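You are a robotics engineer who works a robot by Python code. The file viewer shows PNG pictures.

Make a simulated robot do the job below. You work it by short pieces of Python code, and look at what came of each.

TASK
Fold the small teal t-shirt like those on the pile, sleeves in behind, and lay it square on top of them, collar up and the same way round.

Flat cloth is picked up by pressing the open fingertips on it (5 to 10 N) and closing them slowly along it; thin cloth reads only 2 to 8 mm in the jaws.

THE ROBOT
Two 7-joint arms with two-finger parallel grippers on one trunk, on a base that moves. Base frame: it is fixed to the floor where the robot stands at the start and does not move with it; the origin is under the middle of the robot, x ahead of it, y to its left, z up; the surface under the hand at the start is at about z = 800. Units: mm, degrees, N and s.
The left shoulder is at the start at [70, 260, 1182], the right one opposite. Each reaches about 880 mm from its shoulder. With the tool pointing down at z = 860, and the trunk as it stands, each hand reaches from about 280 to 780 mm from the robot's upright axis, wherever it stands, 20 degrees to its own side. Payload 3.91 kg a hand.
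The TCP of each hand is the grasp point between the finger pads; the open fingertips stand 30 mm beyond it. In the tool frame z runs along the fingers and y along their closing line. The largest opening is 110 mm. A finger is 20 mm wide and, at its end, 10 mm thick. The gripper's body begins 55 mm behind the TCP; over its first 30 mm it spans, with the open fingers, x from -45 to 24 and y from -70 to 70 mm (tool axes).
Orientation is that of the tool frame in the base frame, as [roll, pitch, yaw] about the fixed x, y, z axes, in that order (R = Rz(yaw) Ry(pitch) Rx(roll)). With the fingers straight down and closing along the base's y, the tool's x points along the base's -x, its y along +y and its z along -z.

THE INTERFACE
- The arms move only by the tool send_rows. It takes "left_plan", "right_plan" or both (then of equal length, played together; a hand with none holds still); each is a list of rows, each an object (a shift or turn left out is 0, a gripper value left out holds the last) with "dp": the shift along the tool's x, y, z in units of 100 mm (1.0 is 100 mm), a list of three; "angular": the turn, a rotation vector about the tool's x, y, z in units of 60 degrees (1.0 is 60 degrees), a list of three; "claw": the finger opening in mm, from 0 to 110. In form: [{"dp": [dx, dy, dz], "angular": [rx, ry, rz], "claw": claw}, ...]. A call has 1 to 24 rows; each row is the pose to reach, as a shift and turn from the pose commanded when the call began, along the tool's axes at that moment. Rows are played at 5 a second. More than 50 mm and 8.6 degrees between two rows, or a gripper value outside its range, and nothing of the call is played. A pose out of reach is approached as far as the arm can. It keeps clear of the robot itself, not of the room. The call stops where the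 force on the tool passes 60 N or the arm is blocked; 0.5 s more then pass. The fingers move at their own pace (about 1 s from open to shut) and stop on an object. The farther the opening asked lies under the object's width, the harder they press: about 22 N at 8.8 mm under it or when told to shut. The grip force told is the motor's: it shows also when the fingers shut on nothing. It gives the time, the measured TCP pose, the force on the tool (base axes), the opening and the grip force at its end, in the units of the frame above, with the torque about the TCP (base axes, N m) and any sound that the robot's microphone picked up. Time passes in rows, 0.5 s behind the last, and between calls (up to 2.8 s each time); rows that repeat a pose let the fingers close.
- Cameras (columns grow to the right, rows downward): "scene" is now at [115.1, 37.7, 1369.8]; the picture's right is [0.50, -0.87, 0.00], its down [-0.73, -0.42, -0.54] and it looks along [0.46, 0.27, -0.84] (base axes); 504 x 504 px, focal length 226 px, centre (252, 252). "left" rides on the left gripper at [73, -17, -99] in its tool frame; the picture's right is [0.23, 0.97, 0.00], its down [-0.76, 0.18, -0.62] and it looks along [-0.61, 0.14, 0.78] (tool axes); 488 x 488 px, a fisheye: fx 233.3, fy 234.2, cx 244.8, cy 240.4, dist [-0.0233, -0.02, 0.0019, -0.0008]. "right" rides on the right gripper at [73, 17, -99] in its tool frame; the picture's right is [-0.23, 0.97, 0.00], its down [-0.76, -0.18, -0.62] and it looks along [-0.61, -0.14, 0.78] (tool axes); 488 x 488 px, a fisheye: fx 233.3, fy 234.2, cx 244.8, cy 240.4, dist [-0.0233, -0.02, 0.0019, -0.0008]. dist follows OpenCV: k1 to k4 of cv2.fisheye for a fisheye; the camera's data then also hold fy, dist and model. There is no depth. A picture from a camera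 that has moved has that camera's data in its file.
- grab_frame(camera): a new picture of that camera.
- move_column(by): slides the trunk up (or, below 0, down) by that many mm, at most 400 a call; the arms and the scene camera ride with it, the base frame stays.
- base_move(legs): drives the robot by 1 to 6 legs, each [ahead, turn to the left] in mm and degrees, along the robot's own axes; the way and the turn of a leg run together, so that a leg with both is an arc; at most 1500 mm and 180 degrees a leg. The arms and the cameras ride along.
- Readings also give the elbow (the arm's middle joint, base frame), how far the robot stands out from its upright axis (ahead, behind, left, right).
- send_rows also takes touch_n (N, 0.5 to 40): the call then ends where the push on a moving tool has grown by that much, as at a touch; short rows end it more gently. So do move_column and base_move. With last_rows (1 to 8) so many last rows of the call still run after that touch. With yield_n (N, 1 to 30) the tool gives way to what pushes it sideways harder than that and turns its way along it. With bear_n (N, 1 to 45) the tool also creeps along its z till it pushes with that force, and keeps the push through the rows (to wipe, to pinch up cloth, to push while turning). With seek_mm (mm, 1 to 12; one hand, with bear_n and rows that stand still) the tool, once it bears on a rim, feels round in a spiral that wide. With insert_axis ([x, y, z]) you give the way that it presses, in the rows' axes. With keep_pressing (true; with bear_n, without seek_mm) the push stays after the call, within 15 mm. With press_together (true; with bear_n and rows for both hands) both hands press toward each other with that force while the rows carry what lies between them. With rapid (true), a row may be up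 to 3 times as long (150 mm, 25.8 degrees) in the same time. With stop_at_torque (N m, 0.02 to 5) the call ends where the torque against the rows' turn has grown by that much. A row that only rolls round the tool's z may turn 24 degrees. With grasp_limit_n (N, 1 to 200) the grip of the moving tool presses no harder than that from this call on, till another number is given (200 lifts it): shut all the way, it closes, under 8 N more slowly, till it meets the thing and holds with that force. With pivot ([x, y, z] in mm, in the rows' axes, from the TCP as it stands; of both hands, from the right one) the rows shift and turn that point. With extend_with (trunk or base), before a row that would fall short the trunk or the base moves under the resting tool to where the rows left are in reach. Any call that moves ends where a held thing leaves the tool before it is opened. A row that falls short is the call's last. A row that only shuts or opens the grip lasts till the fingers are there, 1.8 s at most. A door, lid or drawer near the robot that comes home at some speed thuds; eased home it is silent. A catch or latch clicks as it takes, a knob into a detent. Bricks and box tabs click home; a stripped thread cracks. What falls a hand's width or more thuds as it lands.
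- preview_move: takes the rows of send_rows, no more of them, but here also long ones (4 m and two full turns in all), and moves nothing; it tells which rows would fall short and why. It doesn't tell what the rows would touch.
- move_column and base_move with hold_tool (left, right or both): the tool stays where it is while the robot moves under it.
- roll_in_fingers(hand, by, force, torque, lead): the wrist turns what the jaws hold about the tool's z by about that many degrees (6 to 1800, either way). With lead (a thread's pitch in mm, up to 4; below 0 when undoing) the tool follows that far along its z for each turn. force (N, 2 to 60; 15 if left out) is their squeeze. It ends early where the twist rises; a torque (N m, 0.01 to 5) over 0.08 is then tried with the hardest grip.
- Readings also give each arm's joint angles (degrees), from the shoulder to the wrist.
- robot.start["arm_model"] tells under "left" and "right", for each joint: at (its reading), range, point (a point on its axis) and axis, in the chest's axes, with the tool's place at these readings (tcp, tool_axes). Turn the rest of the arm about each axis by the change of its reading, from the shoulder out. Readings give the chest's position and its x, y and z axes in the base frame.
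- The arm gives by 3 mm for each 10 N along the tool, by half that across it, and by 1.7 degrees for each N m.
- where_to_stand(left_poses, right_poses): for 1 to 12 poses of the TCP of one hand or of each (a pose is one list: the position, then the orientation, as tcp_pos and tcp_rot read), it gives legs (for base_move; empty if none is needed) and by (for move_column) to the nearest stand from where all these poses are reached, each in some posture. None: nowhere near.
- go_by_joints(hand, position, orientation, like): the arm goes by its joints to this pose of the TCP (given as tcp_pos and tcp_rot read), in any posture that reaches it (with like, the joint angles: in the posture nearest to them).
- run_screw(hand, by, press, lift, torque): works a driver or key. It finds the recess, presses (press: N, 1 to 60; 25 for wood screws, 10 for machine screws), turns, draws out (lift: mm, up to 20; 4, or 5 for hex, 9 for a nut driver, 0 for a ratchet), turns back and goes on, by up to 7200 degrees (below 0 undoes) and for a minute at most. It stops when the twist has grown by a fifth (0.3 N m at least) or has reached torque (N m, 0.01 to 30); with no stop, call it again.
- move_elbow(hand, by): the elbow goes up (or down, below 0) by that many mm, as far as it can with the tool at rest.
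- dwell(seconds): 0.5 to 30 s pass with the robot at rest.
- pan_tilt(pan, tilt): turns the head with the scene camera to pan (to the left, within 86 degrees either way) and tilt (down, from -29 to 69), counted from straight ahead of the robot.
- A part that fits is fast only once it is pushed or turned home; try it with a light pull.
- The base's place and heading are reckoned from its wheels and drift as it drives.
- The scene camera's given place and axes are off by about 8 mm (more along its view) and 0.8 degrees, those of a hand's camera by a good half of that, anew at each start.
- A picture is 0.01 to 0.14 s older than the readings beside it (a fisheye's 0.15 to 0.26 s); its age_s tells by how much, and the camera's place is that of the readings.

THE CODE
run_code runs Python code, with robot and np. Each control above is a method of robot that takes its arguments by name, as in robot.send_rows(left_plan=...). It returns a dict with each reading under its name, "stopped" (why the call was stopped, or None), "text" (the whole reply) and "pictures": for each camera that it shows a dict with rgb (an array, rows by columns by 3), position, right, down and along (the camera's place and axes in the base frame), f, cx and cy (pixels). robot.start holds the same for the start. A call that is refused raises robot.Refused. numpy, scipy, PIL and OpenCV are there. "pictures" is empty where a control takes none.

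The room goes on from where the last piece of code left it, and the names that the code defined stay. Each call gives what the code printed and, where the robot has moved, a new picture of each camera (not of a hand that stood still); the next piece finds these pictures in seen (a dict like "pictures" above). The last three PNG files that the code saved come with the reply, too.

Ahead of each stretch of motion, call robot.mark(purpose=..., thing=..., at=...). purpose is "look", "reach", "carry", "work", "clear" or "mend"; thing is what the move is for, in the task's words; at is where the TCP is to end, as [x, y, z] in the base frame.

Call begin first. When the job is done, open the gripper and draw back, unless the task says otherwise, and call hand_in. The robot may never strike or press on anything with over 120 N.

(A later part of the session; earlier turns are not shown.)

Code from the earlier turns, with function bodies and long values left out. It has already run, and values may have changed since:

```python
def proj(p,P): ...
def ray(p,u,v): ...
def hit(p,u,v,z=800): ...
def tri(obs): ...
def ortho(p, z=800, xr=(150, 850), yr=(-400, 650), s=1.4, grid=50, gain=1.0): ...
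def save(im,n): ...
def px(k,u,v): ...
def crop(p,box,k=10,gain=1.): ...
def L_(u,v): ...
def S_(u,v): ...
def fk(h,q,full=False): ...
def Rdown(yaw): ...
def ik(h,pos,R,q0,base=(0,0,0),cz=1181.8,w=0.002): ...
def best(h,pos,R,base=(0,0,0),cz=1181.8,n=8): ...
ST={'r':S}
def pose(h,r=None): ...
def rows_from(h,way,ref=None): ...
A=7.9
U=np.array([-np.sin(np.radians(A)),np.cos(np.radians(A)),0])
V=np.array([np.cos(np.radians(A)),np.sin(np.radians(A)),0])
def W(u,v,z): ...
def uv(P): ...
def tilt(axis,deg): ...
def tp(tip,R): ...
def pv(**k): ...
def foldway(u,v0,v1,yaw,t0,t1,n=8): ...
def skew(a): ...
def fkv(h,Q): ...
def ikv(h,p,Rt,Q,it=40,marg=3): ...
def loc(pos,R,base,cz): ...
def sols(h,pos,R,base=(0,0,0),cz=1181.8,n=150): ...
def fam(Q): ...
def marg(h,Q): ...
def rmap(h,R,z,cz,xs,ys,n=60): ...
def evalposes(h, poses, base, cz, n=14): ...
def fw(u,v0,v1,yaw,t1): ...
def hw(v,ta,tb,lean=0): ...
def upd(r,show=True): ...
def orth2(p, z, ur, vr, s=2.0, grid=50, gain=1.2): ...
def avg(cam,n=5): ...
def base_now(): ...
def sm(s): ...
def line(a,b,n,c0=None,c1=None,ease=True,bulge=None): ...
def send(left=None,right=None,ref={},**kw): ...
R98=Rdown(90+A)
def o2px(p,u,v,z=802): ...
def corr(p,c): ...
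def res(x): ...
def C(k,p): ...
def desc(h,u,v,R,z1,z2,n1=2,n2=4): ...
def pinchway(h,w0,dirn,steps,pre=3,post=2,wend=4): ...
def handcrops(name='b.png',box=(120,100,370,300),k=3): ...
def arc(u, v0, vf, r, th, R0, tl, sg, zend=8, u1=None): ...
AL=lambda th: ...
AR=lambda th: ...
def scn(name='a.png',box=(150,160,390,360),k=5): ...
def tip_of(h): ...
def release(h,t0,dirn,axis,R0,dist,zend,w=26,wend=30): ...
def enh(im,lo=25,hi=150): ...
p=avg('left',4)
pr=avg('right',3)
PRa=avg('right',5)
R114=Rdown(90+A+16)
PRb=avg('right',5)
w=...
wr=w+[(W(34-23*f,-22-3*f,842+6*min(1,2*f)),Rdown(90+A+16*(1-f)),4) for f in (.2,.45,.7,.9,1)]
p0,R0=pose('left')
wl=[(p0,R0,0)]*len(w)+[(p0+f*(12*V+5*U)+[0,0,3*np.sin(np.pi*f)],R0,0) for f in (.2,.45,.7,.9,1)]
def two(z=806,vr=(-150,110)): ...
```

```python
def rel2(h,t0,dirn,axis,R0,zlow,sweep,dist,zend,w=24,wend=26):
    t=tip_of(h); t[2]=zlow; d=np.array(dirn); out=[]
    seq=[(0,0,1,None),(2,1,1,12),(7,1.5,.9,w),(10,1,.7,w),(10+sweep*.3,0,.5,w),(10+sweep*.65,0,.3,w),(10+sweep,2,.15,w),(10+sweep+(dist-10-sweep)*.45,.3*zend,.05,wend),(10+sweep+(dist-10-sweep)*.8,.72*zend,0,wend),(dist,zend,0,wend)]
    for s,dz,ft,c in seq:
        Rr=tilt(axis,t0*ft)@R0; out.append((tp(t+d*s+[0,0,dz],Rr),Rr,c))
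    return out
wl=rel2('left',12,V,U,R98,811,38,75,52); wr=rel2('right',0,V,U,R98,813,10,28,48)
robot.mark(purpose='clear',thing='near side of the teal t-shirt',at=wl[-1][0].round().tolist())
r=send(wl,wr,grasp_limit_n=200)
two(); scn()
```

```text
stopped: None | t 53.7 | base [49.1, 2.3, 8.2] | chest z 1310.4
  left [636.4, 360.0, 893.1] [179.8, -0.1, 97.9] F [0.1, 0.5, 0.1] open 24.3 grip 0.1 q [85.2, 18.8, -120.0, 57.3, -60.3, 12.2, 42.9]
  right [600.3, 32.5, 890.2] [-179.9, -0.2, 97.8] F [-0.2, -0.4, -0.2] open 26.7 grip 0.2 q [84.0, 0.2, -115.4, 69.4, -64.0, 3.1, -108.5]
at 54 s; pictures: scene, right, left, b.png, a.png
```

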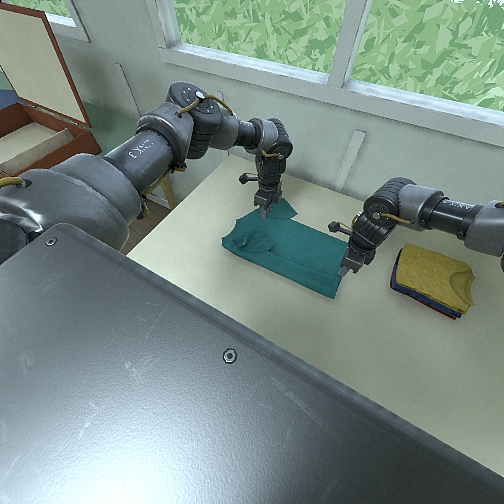

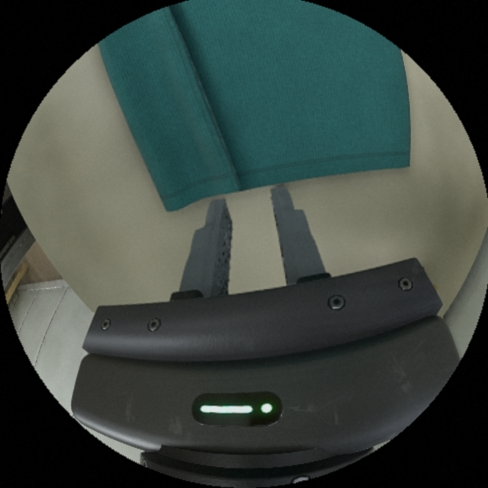

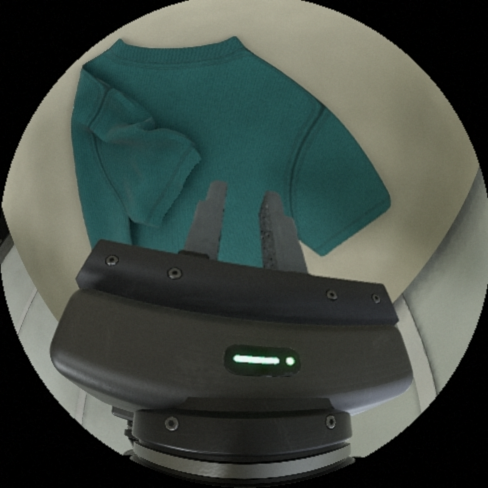

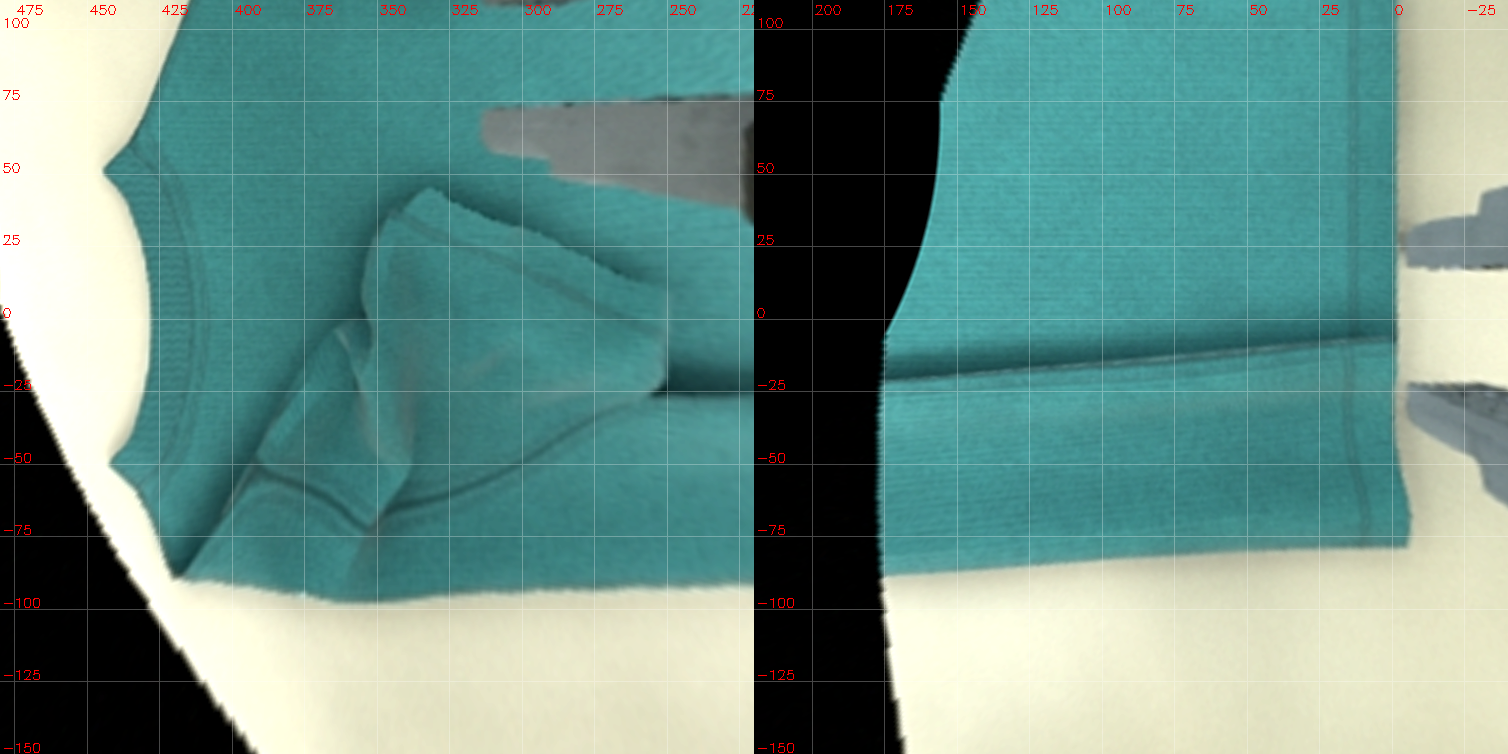

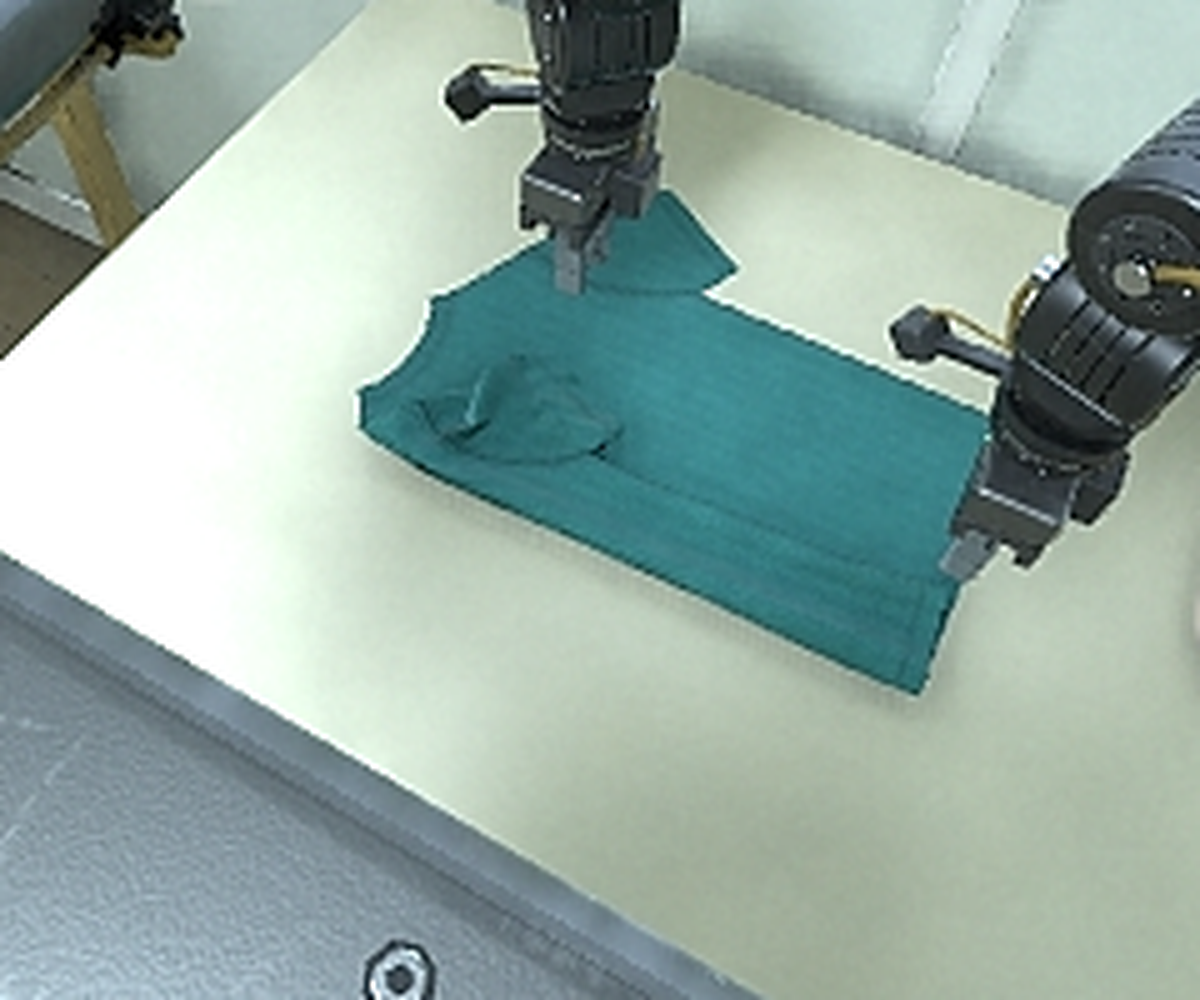

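```python
pl=avg('left',6); ps=avg('scene',8); cl,cs=C('left',pl),C('scene',ps)
save(np.hstack([enh(crop(pl,(60,50,220,240),5),25,115),enh(crop(ps,(222,215,282,262),20),45,140)[:940].tolist() and np.pad(enh(crop(ps,(222,215,282,262),14),45,140),((0,950-658),(0,0),(0,0)))]),'a.png')
l,r_=fw(332,232,-48,98,-30),fw(9,145,35,98,-30)
for hd,d in ((8,150),(8,180),(14,150),(14,180),(20,180)):
    b=(49+d*np.cos(np.radians((8+hd)/2)),2+d*np.sin(np.radians((8+hd)/2)),hd)
    print(hd,d,evalposes('left',l,b,1311)[0].round(0),evalposes('right',r_,b,1311)[0].round(0))
```

```text
8 150 [26. 27. 24.  7. 15.] [21. 24. 23. 19. 24.]
8 180 [27. 27. 19.  2. 12.] [23. 25. 23. 17. 22.]
14 150 [19. 26. 21. 11. 18.] [25. 25. 23. 17. 23.]
14 180 [25. 27. 22.  6. 15.] [26. 24. 21. 15. 21.]
20 180 [16. 27. 20. 11. 18.] [26. 21. 20. 12. 20.]
at 54 s; pictures: a.png
```

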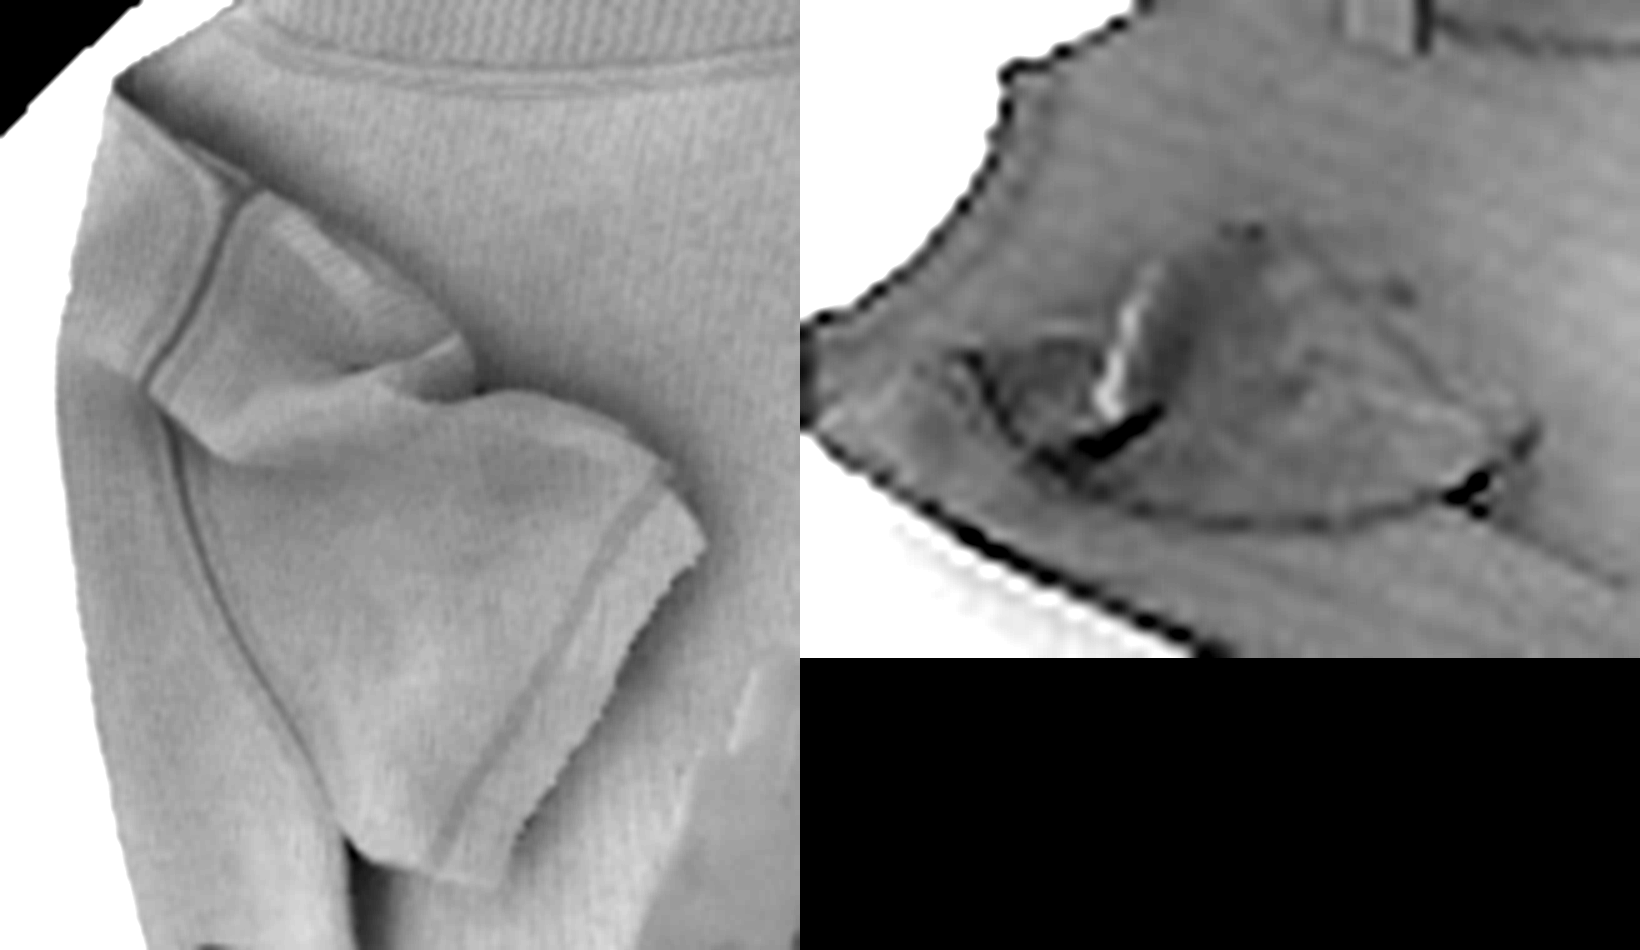

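```python
def Lp(a,b): return (cl,60+a/5-.5,50+b/5-.5)
def Sp(a,b): return (cs,222+(a-800)/14-.5,215+b/14-.5)
for n_,o in dict(seamtop=[Lp(247,185),Sp(962,355)],kink=[Lp(146,388),Sp(1055,460)],ridge=[Lp(225,455),Sp(1140,415)],ridge2=[Lp(455,340),Sp(1155,260)],armpit=[Lp(345,835),Sp(1455,495)],corner=[Lp(113,82),Sp(805,420)]).items():
    X,e=tri(o); print(n_,uv(X).round(0),X[2].round(0),np.round(e,1))
```

```text
seamtop [394. -48.] 811.0 [1.2 1.2]
kink [355. -66.] 814.0 [0.2 0.2]
ridge [343. -45.] 817.0 [0.2 0.2]
ridge2 [365.  -0.] 817.0 [0.5 0.5]
armpit [261. -23.] 812.0 [0.1 0.1]
corner [420. -86.] 810.0 [0.7 0.7]
at 54 s; pictures: none, as the robot has not moved
```

```python
robot.mark(purpose='reach',thing='far sleeve and hem corner of the teal t-shirt',at=W(332,236,860).round().tolist())
r=upd(robot.base_move(legs=[[150,0]]))
pl,pr=avg('left',3),avg('right',3)
save(np.hstack([orth2(C('left',pl),802,(230,460),(80,310),3.3,25,1.5),orth2(C('right',pr),802,(-60,170),(-10,220),3.3,25,1.5)]),'b.png')
print(uv(tip_of('left')),uv(tip_of('right')))
```

```text
stopped: None | t 55.8 | base [195.3, 24.4, 8.2] | chest z 1310.4
  left [783.5, 380.9, 893.8] [179.8, -0.1, 97.9] F [0.0, 0.2, 0.0] open 24.3 grip 0.0 q [85.2, 18.8, -120.0, 57.4, -60.4, 12.2, 43.0]
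  right [748.6, 53.3, 891.2] [-179.9, -0.1, 97.9] F [0.2, 0.1, -0.4] open 26.7 grip 0.0 q [84.0, 0.2, -115.4, 69.3, -64.0, 3.2, -108.6]
[331.17819661 232.32000763] [ 11.48411135 152.56731469]
at 56 s; pictures: scene, right, left, b.png
```

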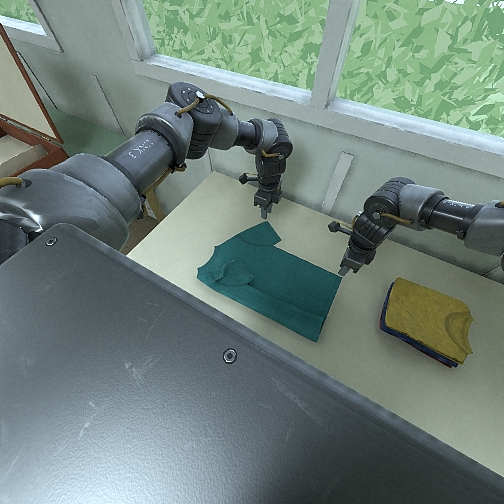

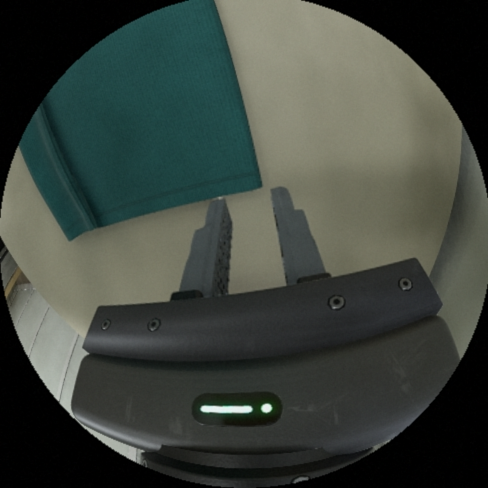

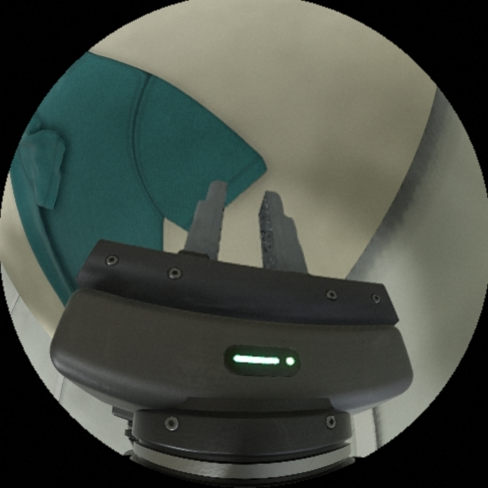

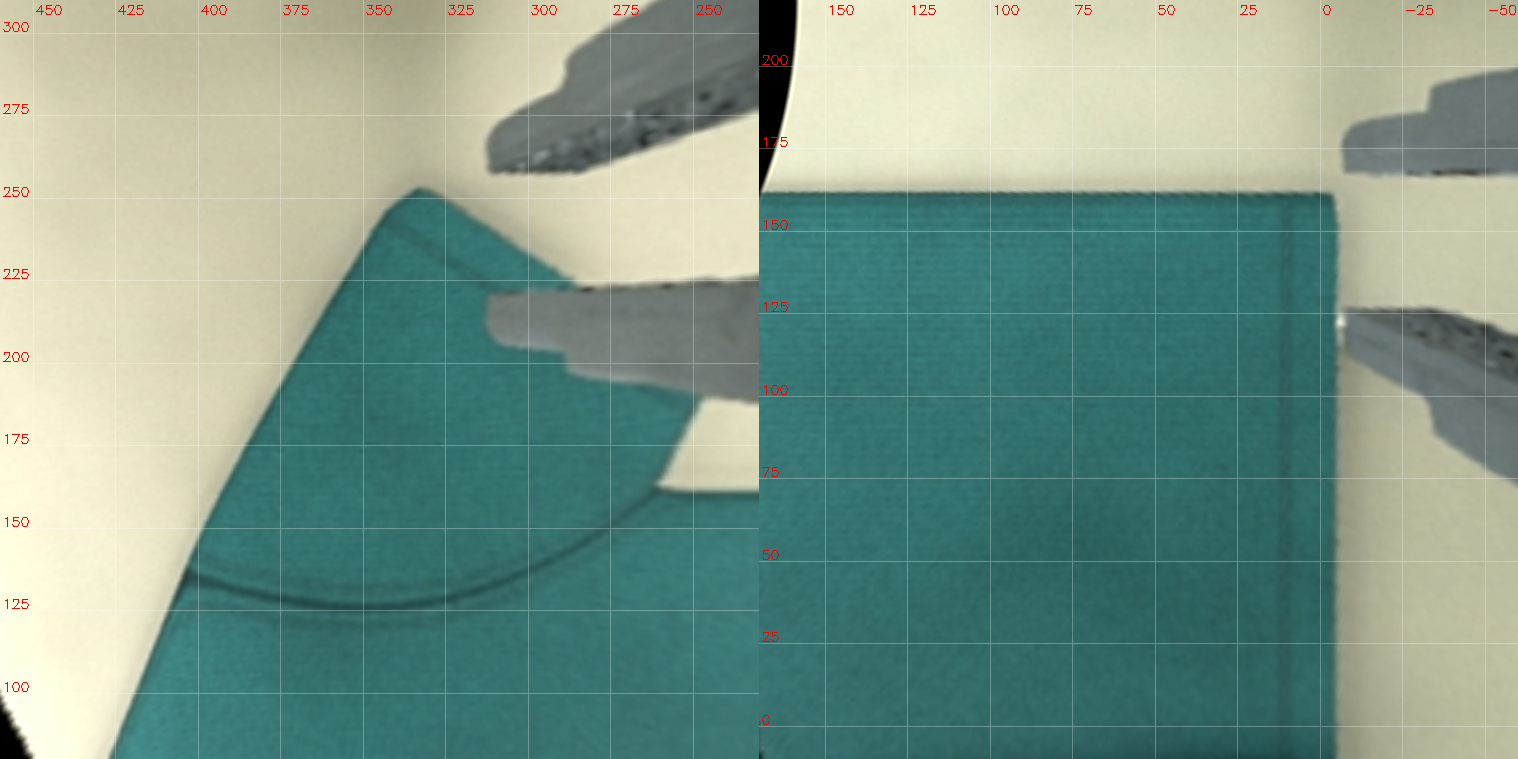

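```python
def desc2(h,u,v,R,w,z1=838,z2=829):
    p0,R0=pose(h)
    out=line((p0,R0),(W(u,v,z1),R),3,ST['r'][h+'_opening'],w,ease=False)
    out=[(p,R_,w) for p,R_,c in out]
    return out
wl=desc2('left',331,231,R98,27); wr=desc2('right',9,141,R98,27)
robot.mark(purpose='reach',thing='far sleeve and hem corner of the teal t-shirt',at=W(331,231,833).round().tolist())
wl[-1]=(W(331,231,835),R98,27); wr[-1]=(W(9,141,835),R98,27)
r=send(wl,wr)
handcrops()
```

```text
stopped: None | t 56.8 | base [195.2, 24.4, 8.2] | chest z 1310.5
  left [781.9, 380.5, 834.6] [-180.0, 0.0, 97.9] F [0.1, 0.1, 0.0] open 27.4 grip 0.1 q [78.3, 15.3, -121.6, 47.8, -56.0, 13.3, 39.6]
  right [738.3, 49.2, 834.1] [-179.9, -0.1, 97.9] F [0.4, 0.1, 0.5] open 26.7 grip 0.0 q [78.1, -1.0, -118.3, 64.9, -59.7, 0.7, -110.8]
at 57 s; pictures: scene, right, left, b.png
```

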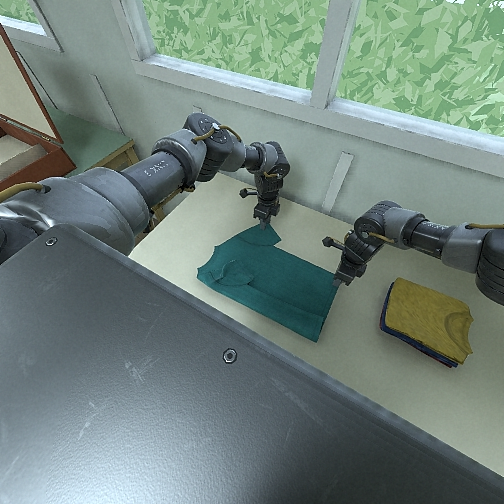

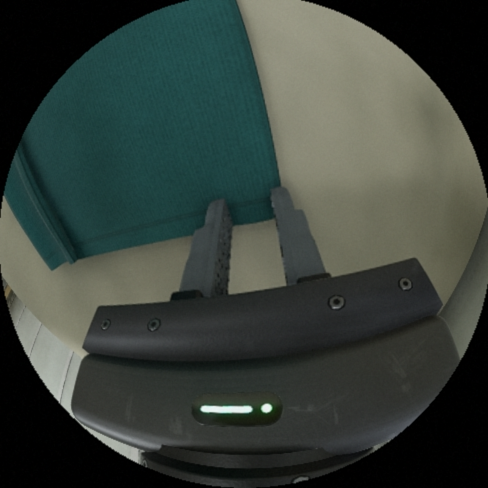

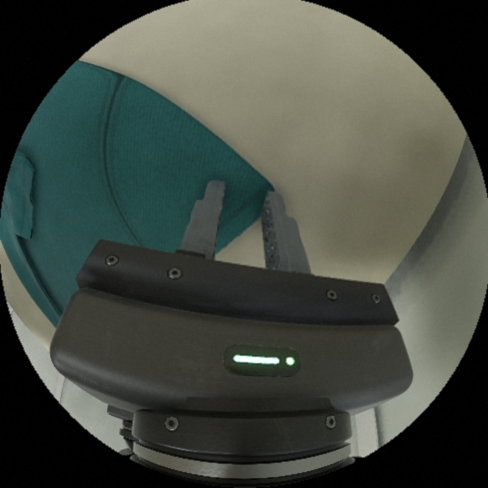

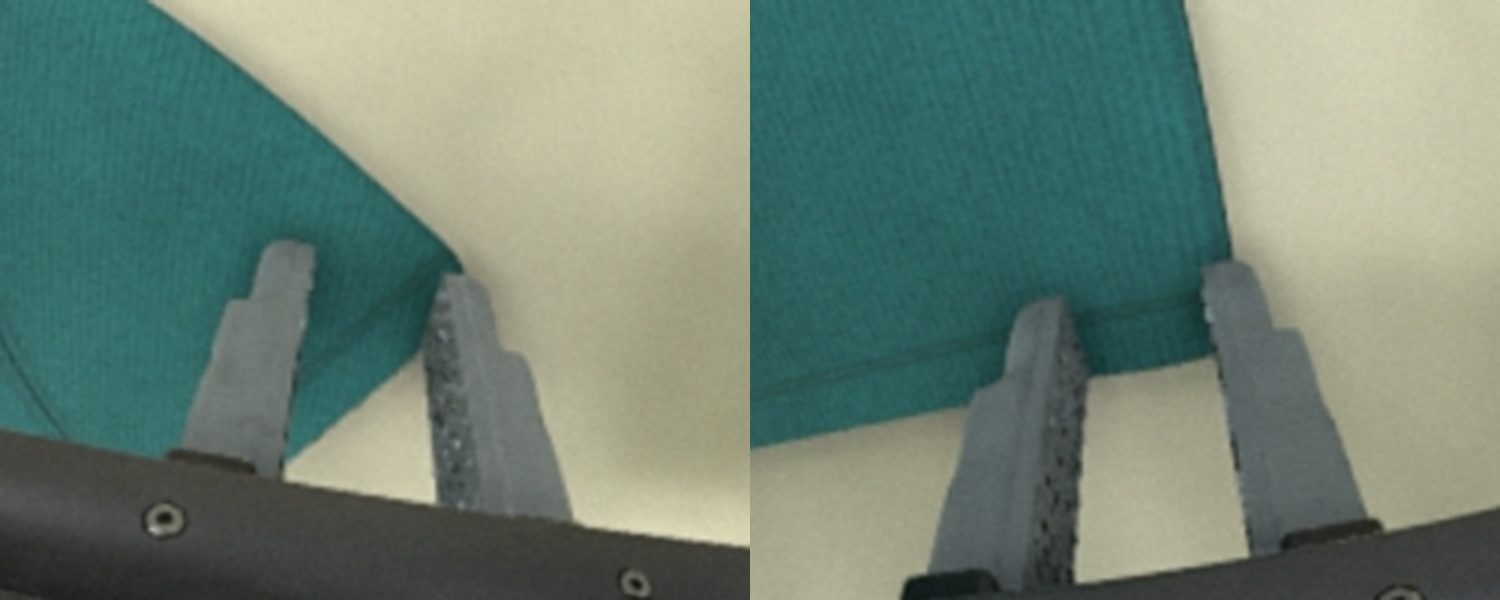

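```python
robot.mark(purpose='work',thing='pinch the far sleeve and hem corner of the teal t-shirt',at=W(9,130,833).round().tolist())
st=[23,19,14,9,4,0]
r=send(pinchway('left',27,-V,st,pre=4,post=1),pinchway('right',27,-V,st,pre=4,post=1),bear_n=7)
handcrops()
print(uv(tip_of('left')),uv(tip_of('right')))
```

```text
stopped: None | t 64.0 | base [195.2, 24.4, 8.2] | chest z 1310.5
  left [771.6, 378.3, 832.3] [179.9, 0.1, 97.9] F [1.2, 0.2, 6.3] open 1.4 grip 1.7 q [78.1, 17.1, -120.1, 51.6, -56.0, 10.6, 40.8]
  right [726.8, 47.9, 832.3] [179.7, 0.0, 97.9] F [-0.1, -0.2, 8.8] open 3.7 grip 2.6 q [77.9, -0.2, -117.9, 67.9, -59.7, -1.6, -109.0]
[330.1337428 220.1232295] [  9.07929158 130.44144661]
at 64 s; pictures: scene, right, left, b.png
```

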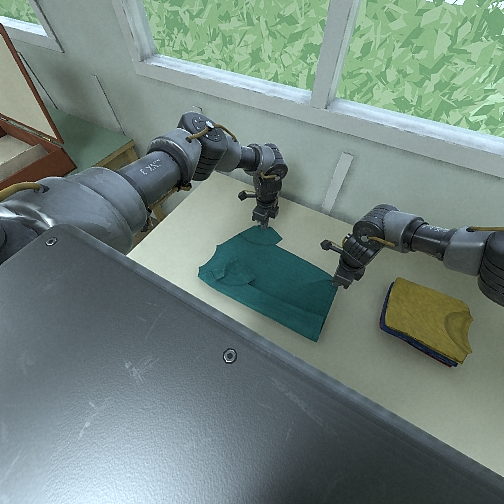

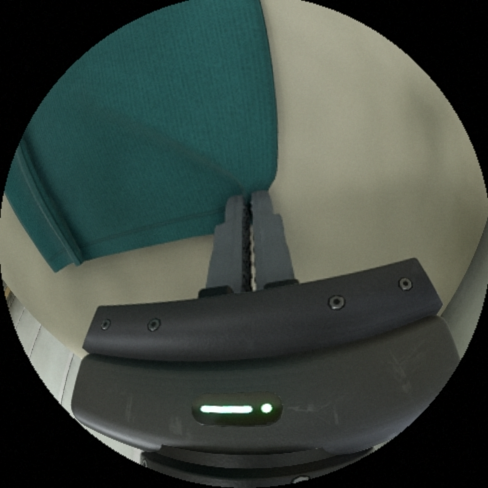

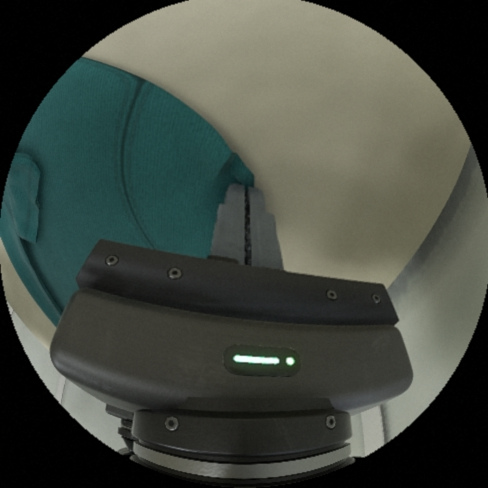

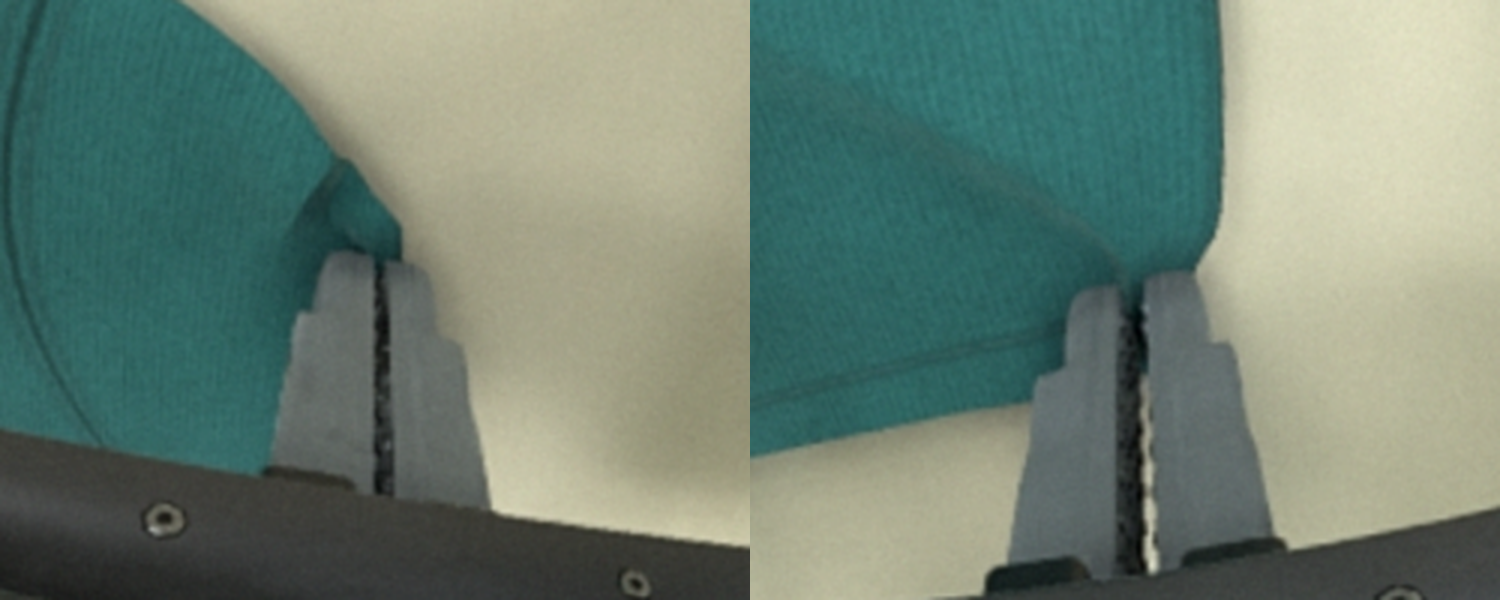

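```python
(pl_,Rl_),(pr_,Rr_)=pose('left'),pose('right'); ul,vl=uv(pl_); ur,vr=uv(pr_)
def arc2(u,v0,vf,r,th,tl,zend,sg=-1):
    out=[]
    for t in th:
        a=np.radians(t); s=t/180; k=1-.09*np.sin(2*a)**2-.02*np.sin(a)**2
        rr=abs(v0-vf)+(r-abs(v0-vf))*min(1,t/60); R=tilt(U,sg*tl*sm(s)**1.5)@R98
        out.append((tp(W(u,vf-sg*rr*k*np.cos(a),803+zend*s*s+rr*k*np.sin(a)),R),R,0))
    return out
AL=lambda th:arc2(ul+1,vl,93,125,th,24,14); AR=lambda th:arc2(ur-1,vr,91,38,th,28,9)
th1=[5,14,24,35,46,57,68,79,90]; th2=[102,114,126,138,150,161,171,180]
pv(left=AL(th1+th2),right=AR(th1+th2))
robot.mark(purpose='work',thing='fold the far side and sleeve of the teal t-shirt in',at=AL([180])[0][0].round().tolist())
r=send([(pl_,Rl_,0)]+AL(th1),[(pr_,Rr_,0)]+AR(th1))
scn(box=(160,180,400,380))
```

```text
every row is in reach
stopped: None | t 66.5 | base [195.2, 24.4, 8.2] | chest z 1310.3
  left [640.9, 362.2, 956.1] [171.6, 0.1, 98.0] F [-0.2, 0.3, 0.3] open 0.6 grip 0.0 q [91.2, 39.7, -112.4, 112.9, -66.8, -15.3, 71.1]
  right [682.7, 40.9, 869.5] [170.6, 0.1, 97.9] F [0.0, -0.5, -0.1] open 2.6 grip 22.3 q [81.4, 4.0, -116.1, 92.1, -63.3, -18.9, -92.1]
at 67 s; pictures: scene, right, left, a.png
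```

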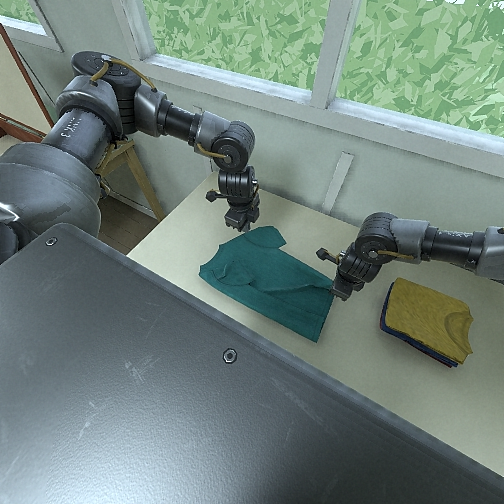

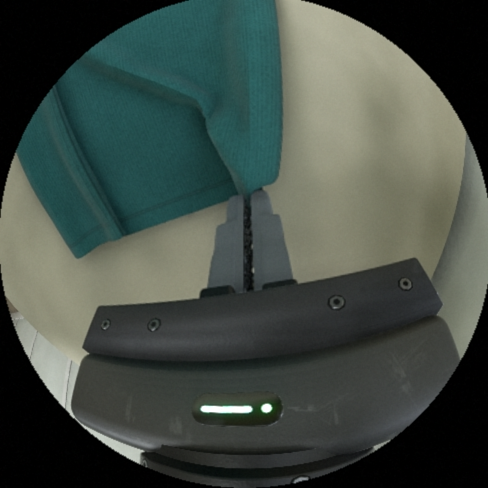

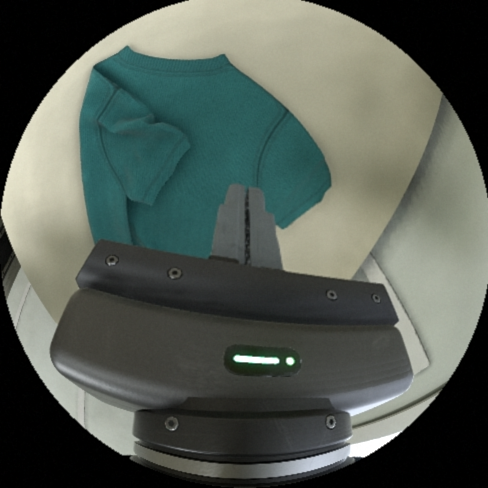

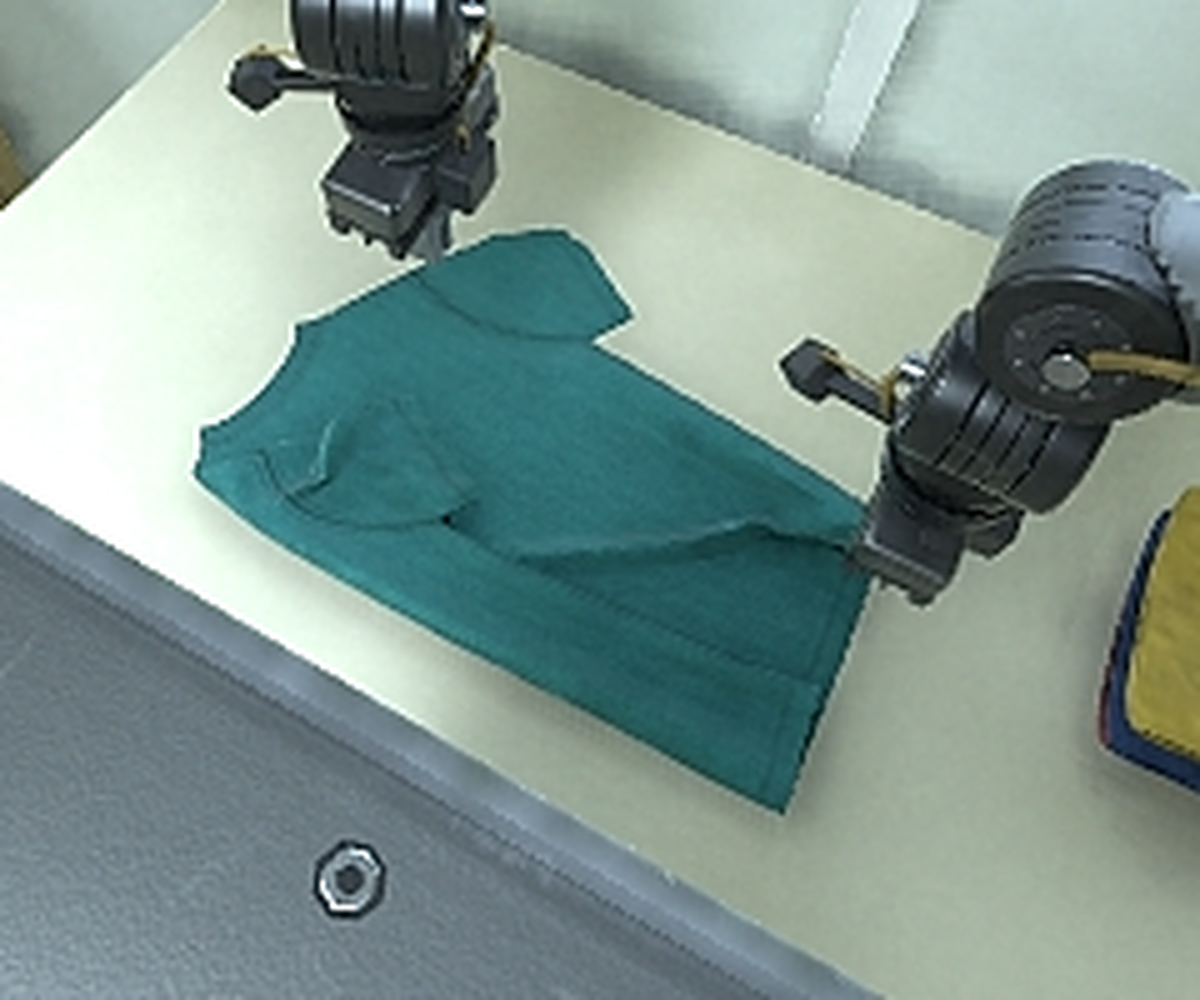

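```python
pl,pr,ps=avg('left',4),avg('right',4),avg('scene',5)
save(np.hstack([orth2(C('left',pl),802,(200,480),(-120,280),2.7,25,1.5),orth2(C('right',pr),802,(-50,230),(-120,280),2.7,25,1.5)]),'b.png')
save(orth2(C('scene',ps),802,(-50,480),(-120,280),2.7,25,1.4),'a.png')
save(enh(crop(pl,(260,110,350,240),8),25,125),'c.png')
```

```text
at 67 s; pictures: b.png, a.png, c.png
```

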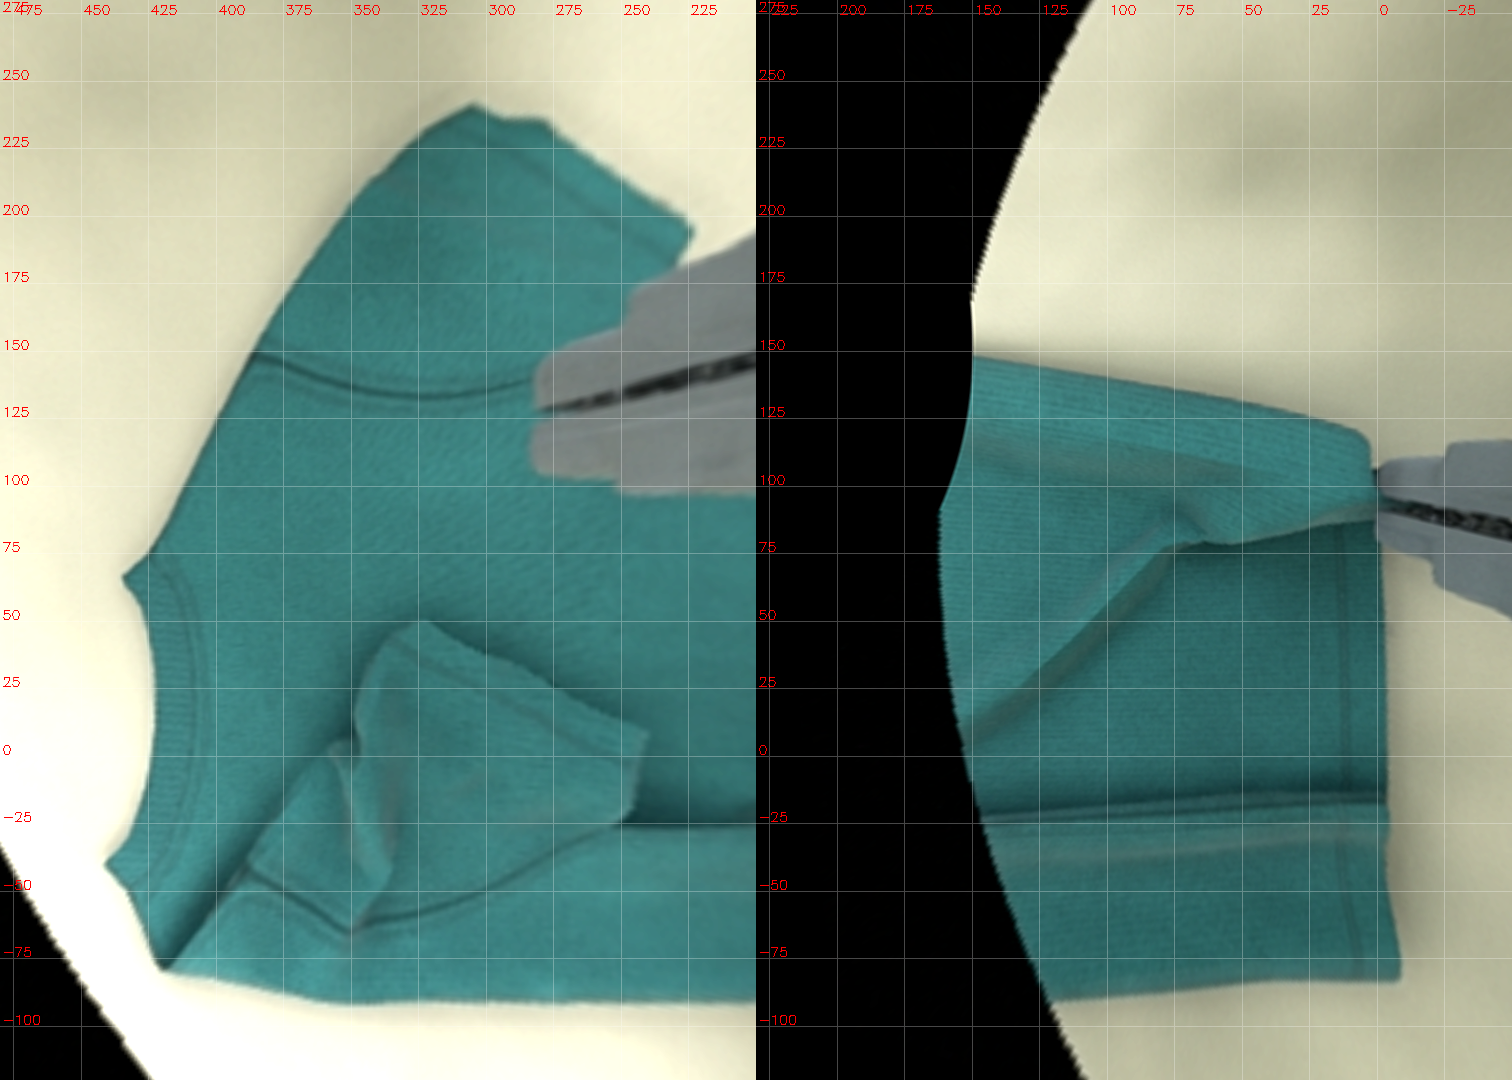

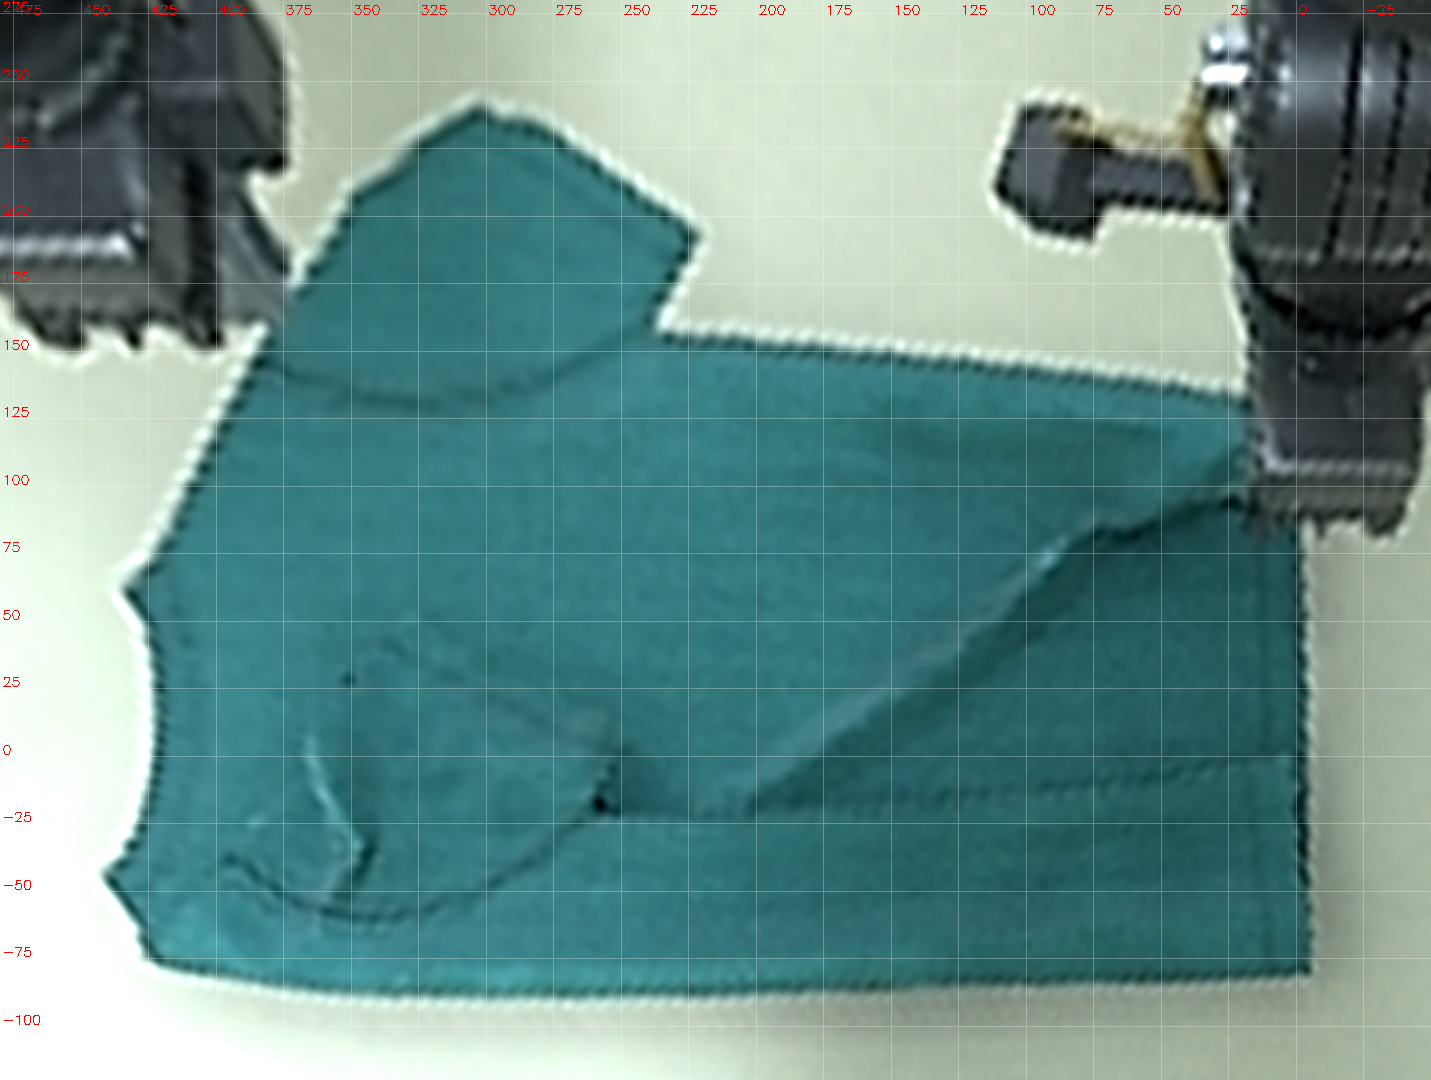

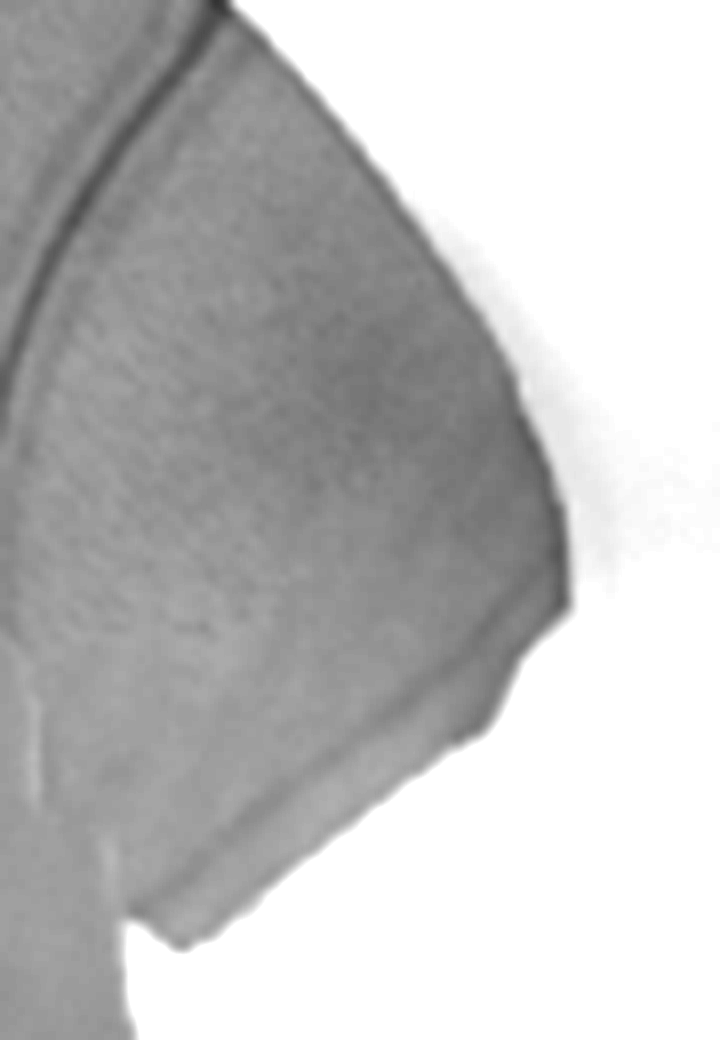

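```python
PLa=pl
wr=AR([80,68,56,44,32,20,12,8]); 
R106=Rdown(90+A-8)
wl=line(pose('left'),(W(306,216,858),R106),8,10,38,bulge=[0,0,10])
wl=[(p,R,c) for (p,R,_),c in zip(wl,[12,20,28,34,38,38,38,38])]
robot.mark(purpose='mend',thing='far sleeve of the teal t-shirt',at=W(306,216,833).round().tolist())
r=send(wl,wr)
PLb=avg('left',5); pr=avg('right',3)
save(np.hstack([orth2(C('left',PLa),803,(210,400),(120,290),4,25,1.6),orth2(C('left',PLb),803,(210,400),(120,290),4,25,1.6)]),'b.png')
save(enh(crop(PLb,(160,100,330,280),6),25,125),'c.png')
save(orth2(C('scene',avg('scene',4)),802,(-50,480),(-120,280),2.7,25,1.4),'a.png')
```

```text
stopped: None | t 68.7 | base [195.2, 24.4, 8.2] | chest z 1305.0
  left [771.1, 353.4, 857.5] [-179.8, 0.1, 89.7] F [-0.6, 0.1, 0.1] open 38.1 grip 0.2 q [81.7, 17.4, -118.4, 58.7, -59.3, 8.6, 37.4]
  right [726.1, 46.5, 837.9] [179.7, -0.3, 97.8] F [0.2, -0.1, -0.2] open 2.6 grip 22.0 q [79.0, 0.9, -116.9, 70.7, -60.6, -2.1, -107.8]
at 69 s; pictures: scene, right, left, b.png, c.png, a.png
```

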